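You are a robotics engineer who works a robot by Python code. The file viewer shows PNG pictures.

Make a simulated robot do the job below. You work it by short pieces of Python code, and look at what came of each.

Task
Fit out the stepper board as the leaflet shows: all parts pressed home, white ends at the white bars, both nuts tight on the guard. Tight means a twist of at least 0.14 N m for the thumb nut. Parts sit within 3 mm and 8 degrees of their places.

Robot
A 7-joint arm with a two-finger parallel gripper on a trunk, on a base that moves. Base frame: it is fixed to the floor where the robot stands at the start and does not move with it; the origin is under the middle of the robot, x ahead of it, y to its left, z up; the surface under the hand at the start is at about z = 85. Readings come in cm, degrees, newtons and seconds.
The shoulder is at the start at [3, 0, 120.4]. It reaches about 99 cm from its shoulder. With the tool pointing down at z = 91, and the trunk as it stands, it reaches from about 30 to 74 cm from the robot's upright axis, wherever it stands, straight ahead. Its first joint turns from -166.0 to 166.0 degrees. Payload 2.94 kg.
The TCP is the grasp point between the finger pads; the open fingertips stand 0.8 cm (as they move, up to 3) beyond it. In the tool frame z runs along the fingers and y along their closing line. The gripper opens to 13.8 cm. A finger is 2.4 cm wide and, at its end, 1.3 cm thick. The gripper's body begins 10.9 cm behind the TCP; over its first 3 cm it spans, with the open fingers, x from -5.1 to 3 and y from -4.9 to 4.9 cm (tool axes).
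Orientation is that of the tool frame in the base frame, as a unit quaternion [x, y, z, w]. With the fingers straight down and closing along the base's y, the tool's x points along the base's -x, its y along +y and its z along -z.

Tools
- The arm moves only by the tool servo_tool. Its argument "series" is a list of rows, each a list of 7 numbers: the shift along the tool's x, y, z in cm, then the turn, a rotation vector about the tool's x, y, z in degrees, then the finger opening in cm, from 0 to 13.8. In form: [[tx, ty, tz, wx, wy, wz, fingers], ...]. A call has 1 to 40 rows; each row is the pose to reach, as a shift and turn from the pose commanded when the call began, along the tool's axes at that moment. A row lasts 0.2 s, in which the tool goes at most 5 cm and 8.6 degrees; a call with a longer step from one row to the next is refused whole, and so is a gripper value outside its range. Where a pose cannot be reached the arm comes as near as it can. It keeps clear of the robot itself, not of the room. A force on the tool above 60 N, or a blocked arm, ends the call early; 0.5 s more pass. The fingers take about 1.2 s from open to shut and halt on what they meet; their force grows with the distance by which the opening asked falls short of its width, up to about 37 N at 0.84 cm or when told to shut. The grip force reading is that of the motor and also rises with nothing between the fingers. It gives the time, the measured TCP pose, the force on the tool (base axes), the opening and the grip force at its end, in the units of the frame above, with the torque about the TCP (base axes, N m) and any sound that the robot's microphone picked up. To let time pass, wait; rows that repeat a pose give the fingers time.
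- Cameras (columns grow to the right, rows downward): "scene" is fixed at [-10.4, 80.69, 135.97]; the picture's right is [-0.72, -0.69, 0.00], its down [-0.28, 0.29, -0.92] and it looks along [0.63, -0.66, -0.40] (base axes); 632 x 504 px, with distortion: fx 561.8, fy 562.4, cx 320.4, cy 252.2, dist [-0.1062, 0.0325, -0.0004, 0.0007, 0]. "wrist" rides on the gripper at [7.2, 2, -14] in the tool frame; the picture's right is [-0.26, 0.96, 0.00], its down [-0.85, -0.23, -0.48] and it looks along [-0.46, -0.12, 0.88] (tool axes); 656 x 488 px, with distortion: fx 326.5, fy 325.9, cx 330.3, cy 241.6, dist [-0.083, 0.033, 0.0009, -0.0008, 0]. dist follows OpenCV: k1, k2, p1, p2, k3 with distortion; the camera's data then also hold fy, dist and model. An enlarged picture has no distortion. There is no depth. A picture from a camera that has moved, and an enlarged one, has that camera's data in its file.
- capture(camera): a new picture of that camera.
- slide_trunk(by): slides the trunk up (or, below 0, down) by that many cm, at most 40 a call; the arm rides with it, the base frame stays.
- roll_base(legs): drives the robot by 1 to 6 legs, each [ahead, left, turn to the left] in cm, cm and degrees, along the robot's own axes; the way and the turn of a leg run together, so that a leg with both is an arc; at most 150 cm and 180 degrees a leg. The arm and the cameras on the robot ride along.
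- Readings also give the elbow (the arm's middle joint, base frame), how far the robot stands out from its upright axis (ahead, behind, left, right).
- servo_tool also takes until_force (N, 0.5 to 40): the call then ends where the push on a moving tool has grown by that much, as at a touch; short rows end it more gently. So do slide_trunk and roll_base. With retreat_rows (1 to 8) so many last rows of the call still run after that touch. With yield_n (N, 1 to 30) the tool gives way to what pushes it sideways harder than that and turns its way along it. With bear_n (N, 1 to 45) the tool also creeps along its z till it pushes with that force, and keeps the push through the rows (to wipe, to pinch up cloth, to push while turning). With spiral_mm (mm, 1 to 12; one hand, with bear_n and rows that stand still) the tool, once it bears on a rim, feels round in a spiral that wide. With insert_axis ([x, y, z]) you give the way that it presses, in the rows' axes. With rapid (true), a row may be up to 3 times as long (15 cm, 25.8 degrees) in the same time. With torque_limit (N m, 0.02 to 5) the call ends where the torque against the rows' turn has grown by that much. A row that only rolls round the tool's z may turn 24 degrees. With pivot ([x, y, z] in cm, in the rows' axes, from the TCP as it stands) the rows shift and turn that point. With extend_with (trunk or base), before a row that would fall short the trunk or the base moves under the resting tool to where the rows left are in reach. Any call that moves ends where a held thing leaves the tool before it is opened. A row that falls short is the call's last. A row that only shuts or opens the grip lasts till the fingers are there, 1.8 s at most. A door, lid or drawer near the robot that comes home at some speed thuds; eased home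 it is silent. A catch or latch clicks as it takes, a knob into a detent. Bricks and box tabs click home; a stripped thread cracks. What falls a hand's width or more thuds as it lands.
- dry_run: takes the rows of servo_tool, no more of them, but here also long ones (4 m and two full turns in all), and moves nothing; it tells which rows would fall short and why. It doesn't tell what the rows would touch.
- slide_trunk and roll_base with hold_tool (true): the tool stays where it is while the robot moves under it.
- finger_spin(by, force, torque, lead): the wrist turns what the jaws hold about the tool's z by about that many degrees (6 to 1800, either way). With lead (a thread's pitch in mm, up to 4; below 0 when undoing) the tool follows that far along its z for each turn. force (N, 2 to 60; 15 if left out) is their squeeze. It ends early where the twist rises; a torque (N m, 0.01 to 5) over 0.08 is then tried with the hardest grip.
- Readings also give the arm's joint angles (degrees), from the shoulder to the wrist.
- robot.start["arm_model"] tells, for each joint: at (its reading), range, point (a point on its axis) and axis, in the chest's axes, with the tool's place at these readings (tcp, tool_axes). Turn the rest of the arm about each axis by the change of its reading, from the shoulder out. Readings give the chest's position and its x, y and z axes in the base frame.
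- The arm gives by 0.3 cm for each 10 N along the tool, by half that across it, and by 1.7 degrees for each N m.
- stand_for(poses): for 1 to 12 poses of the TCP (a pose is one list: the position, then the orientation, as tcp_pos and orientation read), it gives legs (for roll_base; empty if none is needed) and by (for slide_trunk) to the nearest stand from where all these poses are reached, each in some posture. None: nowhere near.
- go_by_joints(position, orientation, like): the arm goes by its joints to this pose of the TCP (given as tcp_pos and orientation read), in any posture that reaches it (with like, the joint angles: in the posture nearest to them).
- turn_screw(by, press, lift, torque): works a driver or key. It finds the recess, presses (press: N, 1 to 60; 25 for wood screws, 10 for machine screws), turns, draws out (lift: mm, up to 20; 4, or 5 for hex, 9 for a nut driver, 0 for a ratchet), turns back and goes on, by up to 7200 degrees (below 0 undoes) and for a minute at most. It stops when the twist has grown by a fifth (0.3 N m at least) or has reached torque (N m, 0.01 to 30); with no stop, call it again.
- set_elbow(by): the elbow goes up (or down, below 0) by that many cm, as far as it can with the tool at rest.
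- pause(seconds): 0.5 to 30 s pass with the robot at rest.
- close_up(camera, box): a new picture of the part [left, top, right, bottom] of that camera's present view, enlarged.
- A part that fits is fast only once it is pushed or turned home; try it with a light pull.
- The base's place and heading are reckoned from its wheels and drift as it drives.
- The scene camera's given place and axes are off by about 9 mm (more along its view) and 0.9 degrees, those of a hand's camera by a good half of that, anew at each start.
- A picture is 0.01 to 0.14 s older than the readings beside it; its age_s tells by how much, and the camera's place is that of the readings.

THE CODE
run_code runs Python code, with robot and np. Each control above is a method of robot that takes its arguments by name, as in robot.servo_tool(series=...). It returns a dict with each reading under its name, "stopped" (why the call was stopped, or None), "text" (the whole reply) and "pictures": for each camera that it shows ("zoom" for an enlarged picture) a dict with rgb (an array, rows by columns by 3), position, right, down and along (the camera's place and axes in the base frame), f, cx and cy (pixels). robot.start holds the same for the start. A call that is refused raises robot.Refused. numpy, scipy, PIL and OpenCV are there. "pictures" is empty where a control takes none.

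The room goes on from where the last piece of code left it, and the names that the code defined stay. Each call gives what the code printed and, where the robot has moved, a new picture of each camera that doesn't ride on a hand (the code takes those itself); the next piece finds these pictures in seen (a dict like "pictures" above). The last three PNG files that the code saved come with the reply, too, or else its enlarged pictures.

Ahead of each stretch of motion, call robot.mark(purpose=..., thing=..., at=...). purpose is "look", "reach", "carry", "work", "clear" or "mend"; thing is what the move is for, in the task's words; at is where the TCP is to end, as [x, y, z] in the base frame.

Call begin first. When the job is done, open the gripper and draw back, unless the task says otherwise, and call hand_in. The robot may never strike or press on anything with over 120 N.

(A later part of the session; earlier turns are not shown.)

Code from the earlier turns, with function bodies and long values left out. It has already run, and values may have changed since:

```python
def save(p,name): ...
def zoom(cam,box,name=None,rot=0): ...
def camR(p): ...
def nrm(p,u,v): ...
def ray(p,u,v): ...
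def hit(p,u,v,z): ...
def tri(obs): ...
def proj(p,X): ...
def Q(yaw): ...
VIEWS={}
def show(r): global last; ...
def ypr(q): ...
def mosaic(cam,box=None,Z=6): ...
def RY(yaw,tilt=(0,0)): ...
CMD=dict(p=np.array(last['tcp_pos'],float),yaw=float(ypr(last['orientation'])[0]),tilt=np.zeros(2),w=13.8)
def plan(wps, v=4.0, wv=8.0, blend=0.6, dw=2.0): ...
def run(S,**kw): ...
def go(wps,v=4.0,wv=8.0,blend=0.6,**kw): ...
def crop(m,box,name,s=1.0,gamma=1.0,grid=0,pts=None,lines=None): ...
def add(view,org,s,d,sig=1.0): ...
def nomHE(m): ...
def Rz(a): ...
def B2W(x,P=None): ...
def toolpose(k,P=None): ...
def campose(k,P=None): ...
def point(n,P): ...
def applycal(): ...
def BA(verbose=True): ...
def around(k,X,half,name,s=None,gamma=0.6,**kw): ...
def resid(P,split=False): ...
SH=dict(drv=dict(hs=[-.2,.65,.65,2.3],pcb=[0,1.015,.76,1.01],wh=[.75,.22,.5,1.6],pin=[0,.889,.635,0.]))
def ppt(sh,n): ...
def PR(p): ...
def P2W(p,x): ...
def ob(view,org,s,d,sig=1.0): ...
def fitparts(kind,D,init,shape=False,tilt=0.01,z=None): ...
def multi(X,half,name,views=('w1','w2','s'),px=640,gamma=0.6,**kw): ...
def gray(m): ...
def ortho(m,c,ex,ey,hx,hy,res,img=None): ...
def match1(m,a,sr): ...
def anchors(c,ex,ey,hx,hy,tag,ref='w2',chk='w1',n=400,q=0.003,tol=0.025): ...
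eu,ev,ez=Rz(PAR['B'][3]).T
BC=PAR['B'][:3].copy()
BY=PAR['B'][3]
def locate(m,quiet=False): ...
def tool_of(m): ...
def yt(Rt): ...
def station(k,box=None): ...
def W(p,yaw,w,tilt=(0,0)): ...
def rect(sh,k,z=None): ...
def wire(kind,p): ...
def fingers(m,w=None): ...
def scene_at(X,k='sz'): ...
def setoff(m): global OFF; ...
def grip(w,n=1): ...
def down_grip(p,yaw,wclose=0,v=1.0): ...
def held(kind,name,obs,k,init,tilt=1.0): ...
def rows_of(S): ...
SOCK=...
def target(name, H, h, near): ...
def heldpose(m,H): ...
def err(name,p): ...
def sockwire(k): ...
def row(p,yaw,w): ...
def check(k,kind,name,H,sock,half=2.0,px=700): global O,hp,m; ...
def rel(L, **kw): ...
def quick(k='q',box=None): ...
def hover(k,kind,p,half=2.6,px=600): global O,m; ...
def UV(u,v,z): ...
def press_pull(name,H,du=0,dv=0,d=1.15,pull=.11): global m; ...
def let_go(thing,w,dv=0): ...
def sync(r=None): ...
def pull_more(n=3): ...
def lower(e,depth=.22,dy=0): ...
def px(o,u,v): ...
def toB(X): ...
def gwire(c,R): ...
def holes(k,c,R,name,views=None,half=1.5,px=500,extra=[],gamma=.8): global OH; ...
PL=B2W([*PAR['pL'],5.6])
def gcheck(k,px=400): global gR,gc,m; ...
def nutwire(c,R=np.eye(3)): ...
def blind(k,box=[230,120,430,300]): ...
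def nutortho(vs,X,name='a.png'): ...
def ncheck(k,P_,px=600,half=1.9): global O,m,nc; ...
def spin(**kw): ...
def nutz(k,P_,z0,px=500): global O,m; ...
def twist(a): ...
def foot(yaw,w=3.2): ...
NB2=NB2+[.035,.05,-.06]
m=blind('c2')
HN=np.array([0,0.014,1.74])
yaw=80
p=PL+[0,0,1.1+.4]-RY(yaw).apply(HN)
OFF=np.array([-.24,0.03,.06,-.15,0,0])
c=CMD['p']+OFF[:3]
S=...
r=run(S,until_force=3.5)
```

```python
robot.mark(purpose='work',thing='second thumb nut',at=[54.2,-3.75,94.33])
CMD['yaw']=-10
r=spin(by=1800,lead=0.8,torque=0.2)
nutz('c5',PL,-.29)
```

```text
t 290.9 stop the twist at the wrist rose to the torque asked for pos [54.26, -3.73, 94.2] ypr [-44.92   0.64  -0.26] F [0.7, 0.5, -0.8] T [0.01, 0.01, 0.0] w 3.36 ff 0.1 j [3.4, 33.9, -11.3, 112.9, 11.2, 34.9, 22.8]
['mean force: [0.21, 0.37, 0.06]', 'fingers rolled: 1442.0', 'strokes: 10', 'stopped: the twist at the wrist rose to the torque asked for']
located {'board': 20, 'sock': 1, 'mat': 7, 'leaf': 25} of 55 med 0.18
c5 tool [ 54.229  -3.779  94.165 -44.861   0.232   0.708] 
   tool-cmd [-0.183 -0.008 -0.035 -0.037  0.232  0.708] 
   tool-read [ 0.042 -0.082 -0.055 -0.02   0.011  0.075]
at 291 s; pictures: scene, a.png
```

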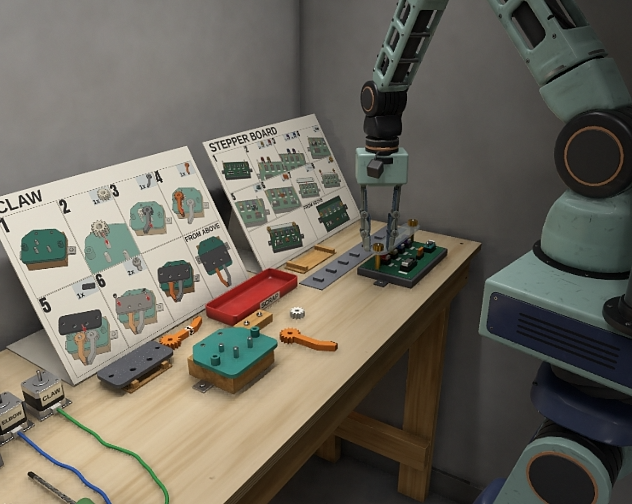

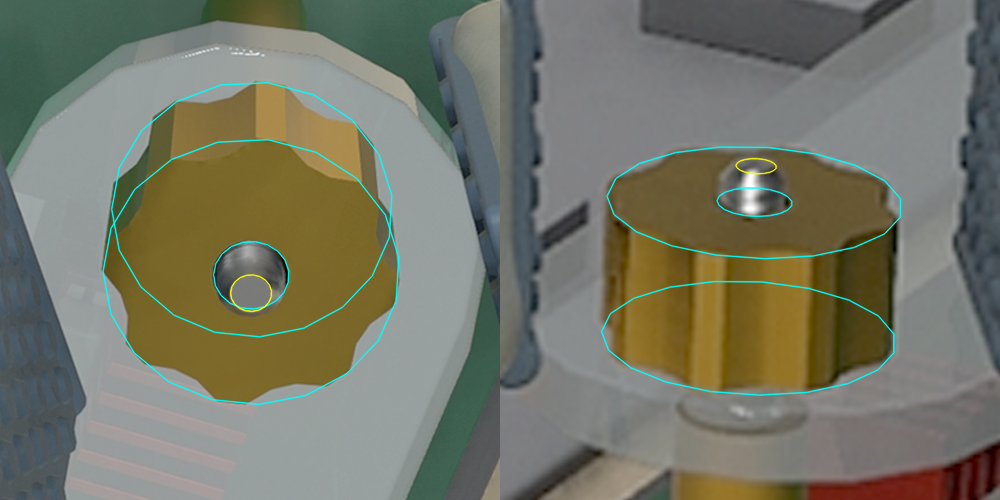

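```python
r=grip(.8)
r=twist(1.5)
```

```text
t 291.7 stop None pos [54.27, -3.73, 94.19] ypr [-44.82   0.59  -0.37] F [0.5, -0.3, 0.2] T [-0.01, 0.03, -0.01] w 2.19 ff 36.8 j [3.4, 33.9, -11.3, 112.9, 11.2, 34.9, 22.8]
    ['mean force: [-0.04, -0.02, 0.12]', "joints allow a turn about the tool's z of: [190.0, -260.0]"]
t 292.4 stop None pos [54.27, -3.73, 94.19] ypr [-45.9    0.63  -0.27] F [0.3, 0.4, 0.0] T [0.03, 0.03, 0.22] w 2.19 ff 36.3 j [3.2, 33.9, -11.6, 112.9, 11.5, 35.0, 23.6]
    ["joints allow a turn about the tool's z of: [190.0, -260.0]"]
at 292 s; pictures: scene
```

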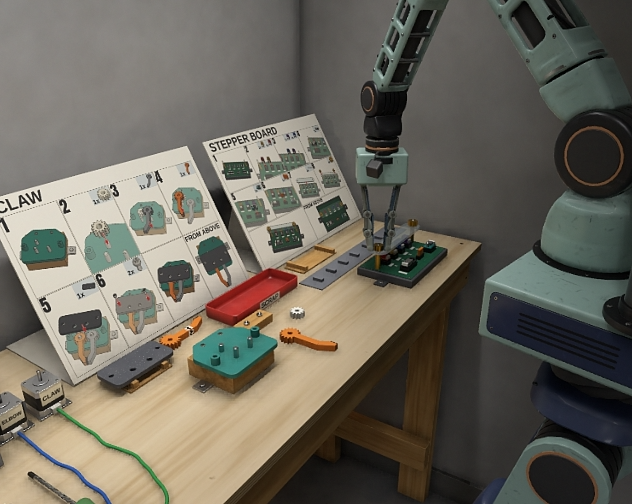

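```python
robot.mark(purpose='clear',thing='second thumb nut',at=[52,-8,110])
r=grip(3.6); c=CMD['p'].copy(); y0=CMD['yaw']
r=go([(c+[0,0,4.5],y0,4.5),([52,-8,110],y0,10)],v=3)
m=station('end'); VIEWS.pop('se',None); VIEWS['se']=mosaic('scene',[335,200,465,300]); p_,R_=campose('se'); z=VIEWS['se']; z['position']=p_; z['right'],z['down'],z['along']=R_.T
pts=[]
for n,k in dict(red='drv',yellow='drv',blue='drv',purple='drv',nano='nano',teal='teal',fuse='fuse').items():
    uv,a_=SOCK[n]; ps=np.r_[B2W([uv[0],uv[1],.84-(.67 if k=='fuse' else .585)]),BY+a_,0,0]
    pts+=list(P2W(ps,rect(SH[k],'top' if k=='fuse' else 'wh')))
multi(BC+[0,0,2],12.5,'a.png',views=('end',),px=1000,gamma=.7,pts=pts); multi(BC+[0,0,2],11.5,'b.png',views=('se',),px=1000,gamma=.7,pts=pts);
```

```text
t 293.2 stop None pos [54.27, -3.73, 94.19] ypr [-46.41   0.63  -0.27] F [-0.5, 0.9, 0.0] T [0.0, 0.0, -0.01] w 3.64 ff 0.1 j [3.1, 33.9, -11.7, 112.9, 11.6, 35.0, 24.0]
    ['mean force: [0.11, 0.02, 0.2]', "joints allow a turn about the tool's z of: [190.0, -260.0]"]
t 295.2 stop None pos [51.89, -8.21, 110.18] ypr [-46.26   0.68  -0.16] F [0.7, 0.3, -0.3] T [-0.03, -0.01, -0.01] w 9.98 ff 0.1 j [4.8, 16.2, -16.7, 108.7, 5.6, 56.5, 22.3]
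    ["joints allow a turn about the tool's z of: [200.0, -210.0]"]
located {'board': 73, 'mat': 8, 'leaf': 61} of 145 med 0.2
end tool [ 51.846  -8.302 110.086 -46.335   0.296   0.588] 
   tool-cmd [-0.154 -0.302  0.086 -0.011  0.296  0.588] 
   tool-read [ 0.017 -0.11  -0.038 -0.063  0.027  0.019]
at 295 s; pictures: scene, a.png, b.png
```

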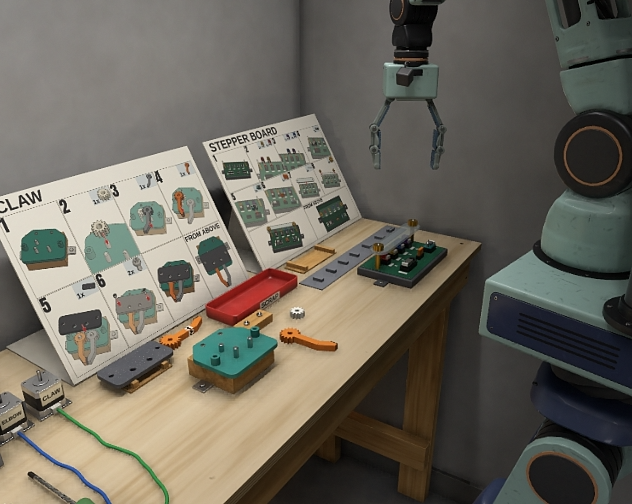

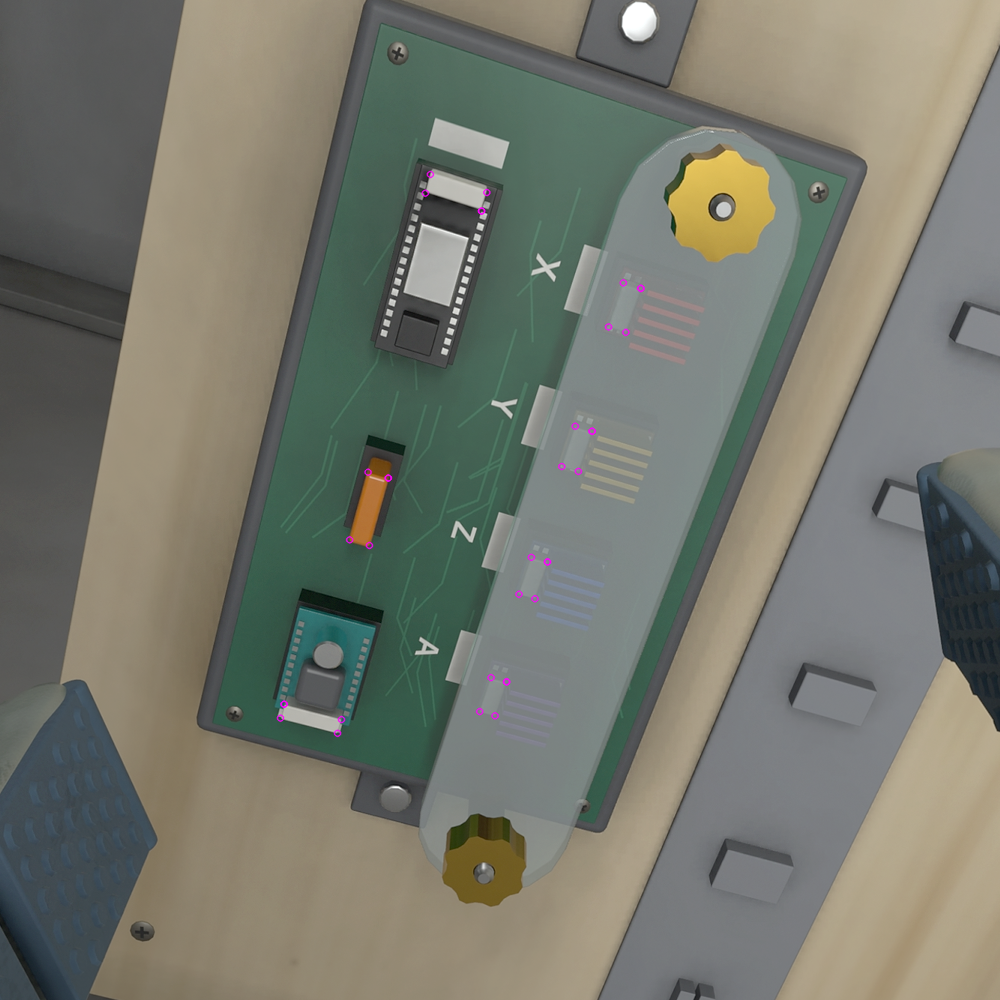

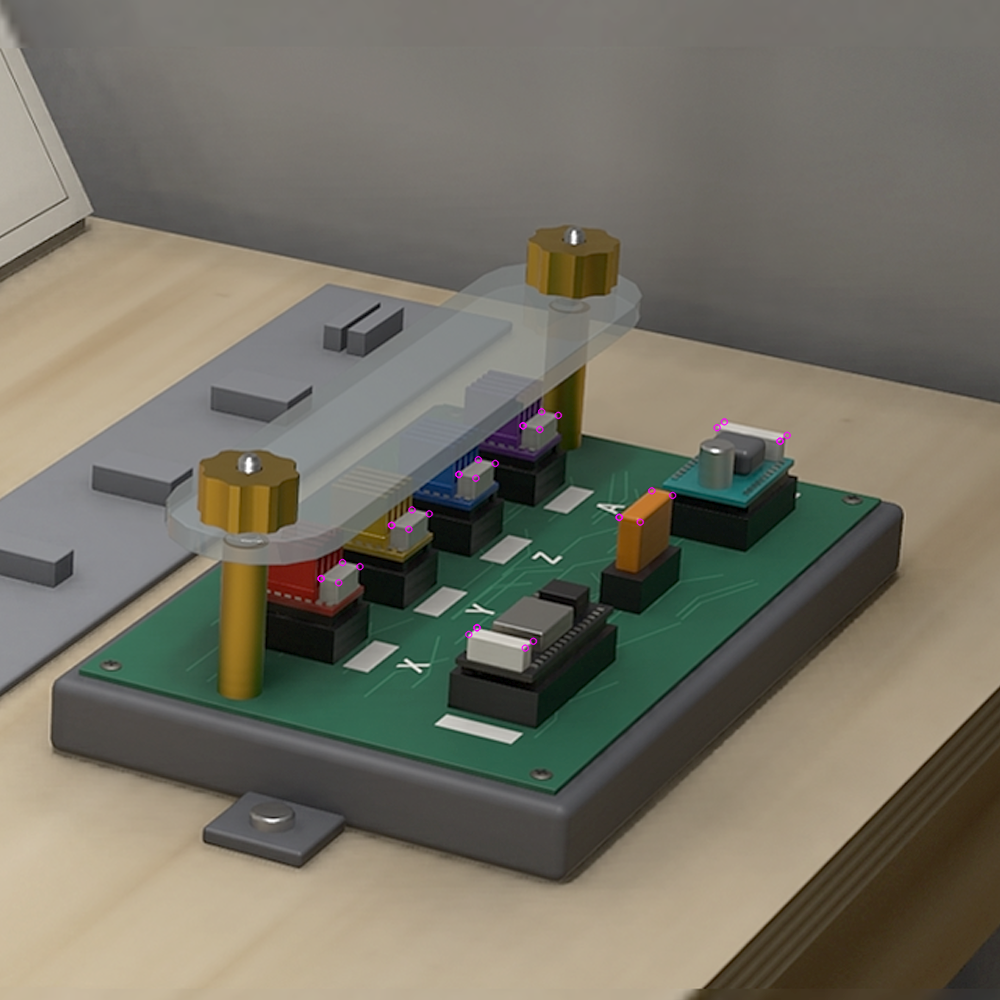

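Request:
hand_in()

```text
Handed in.
```

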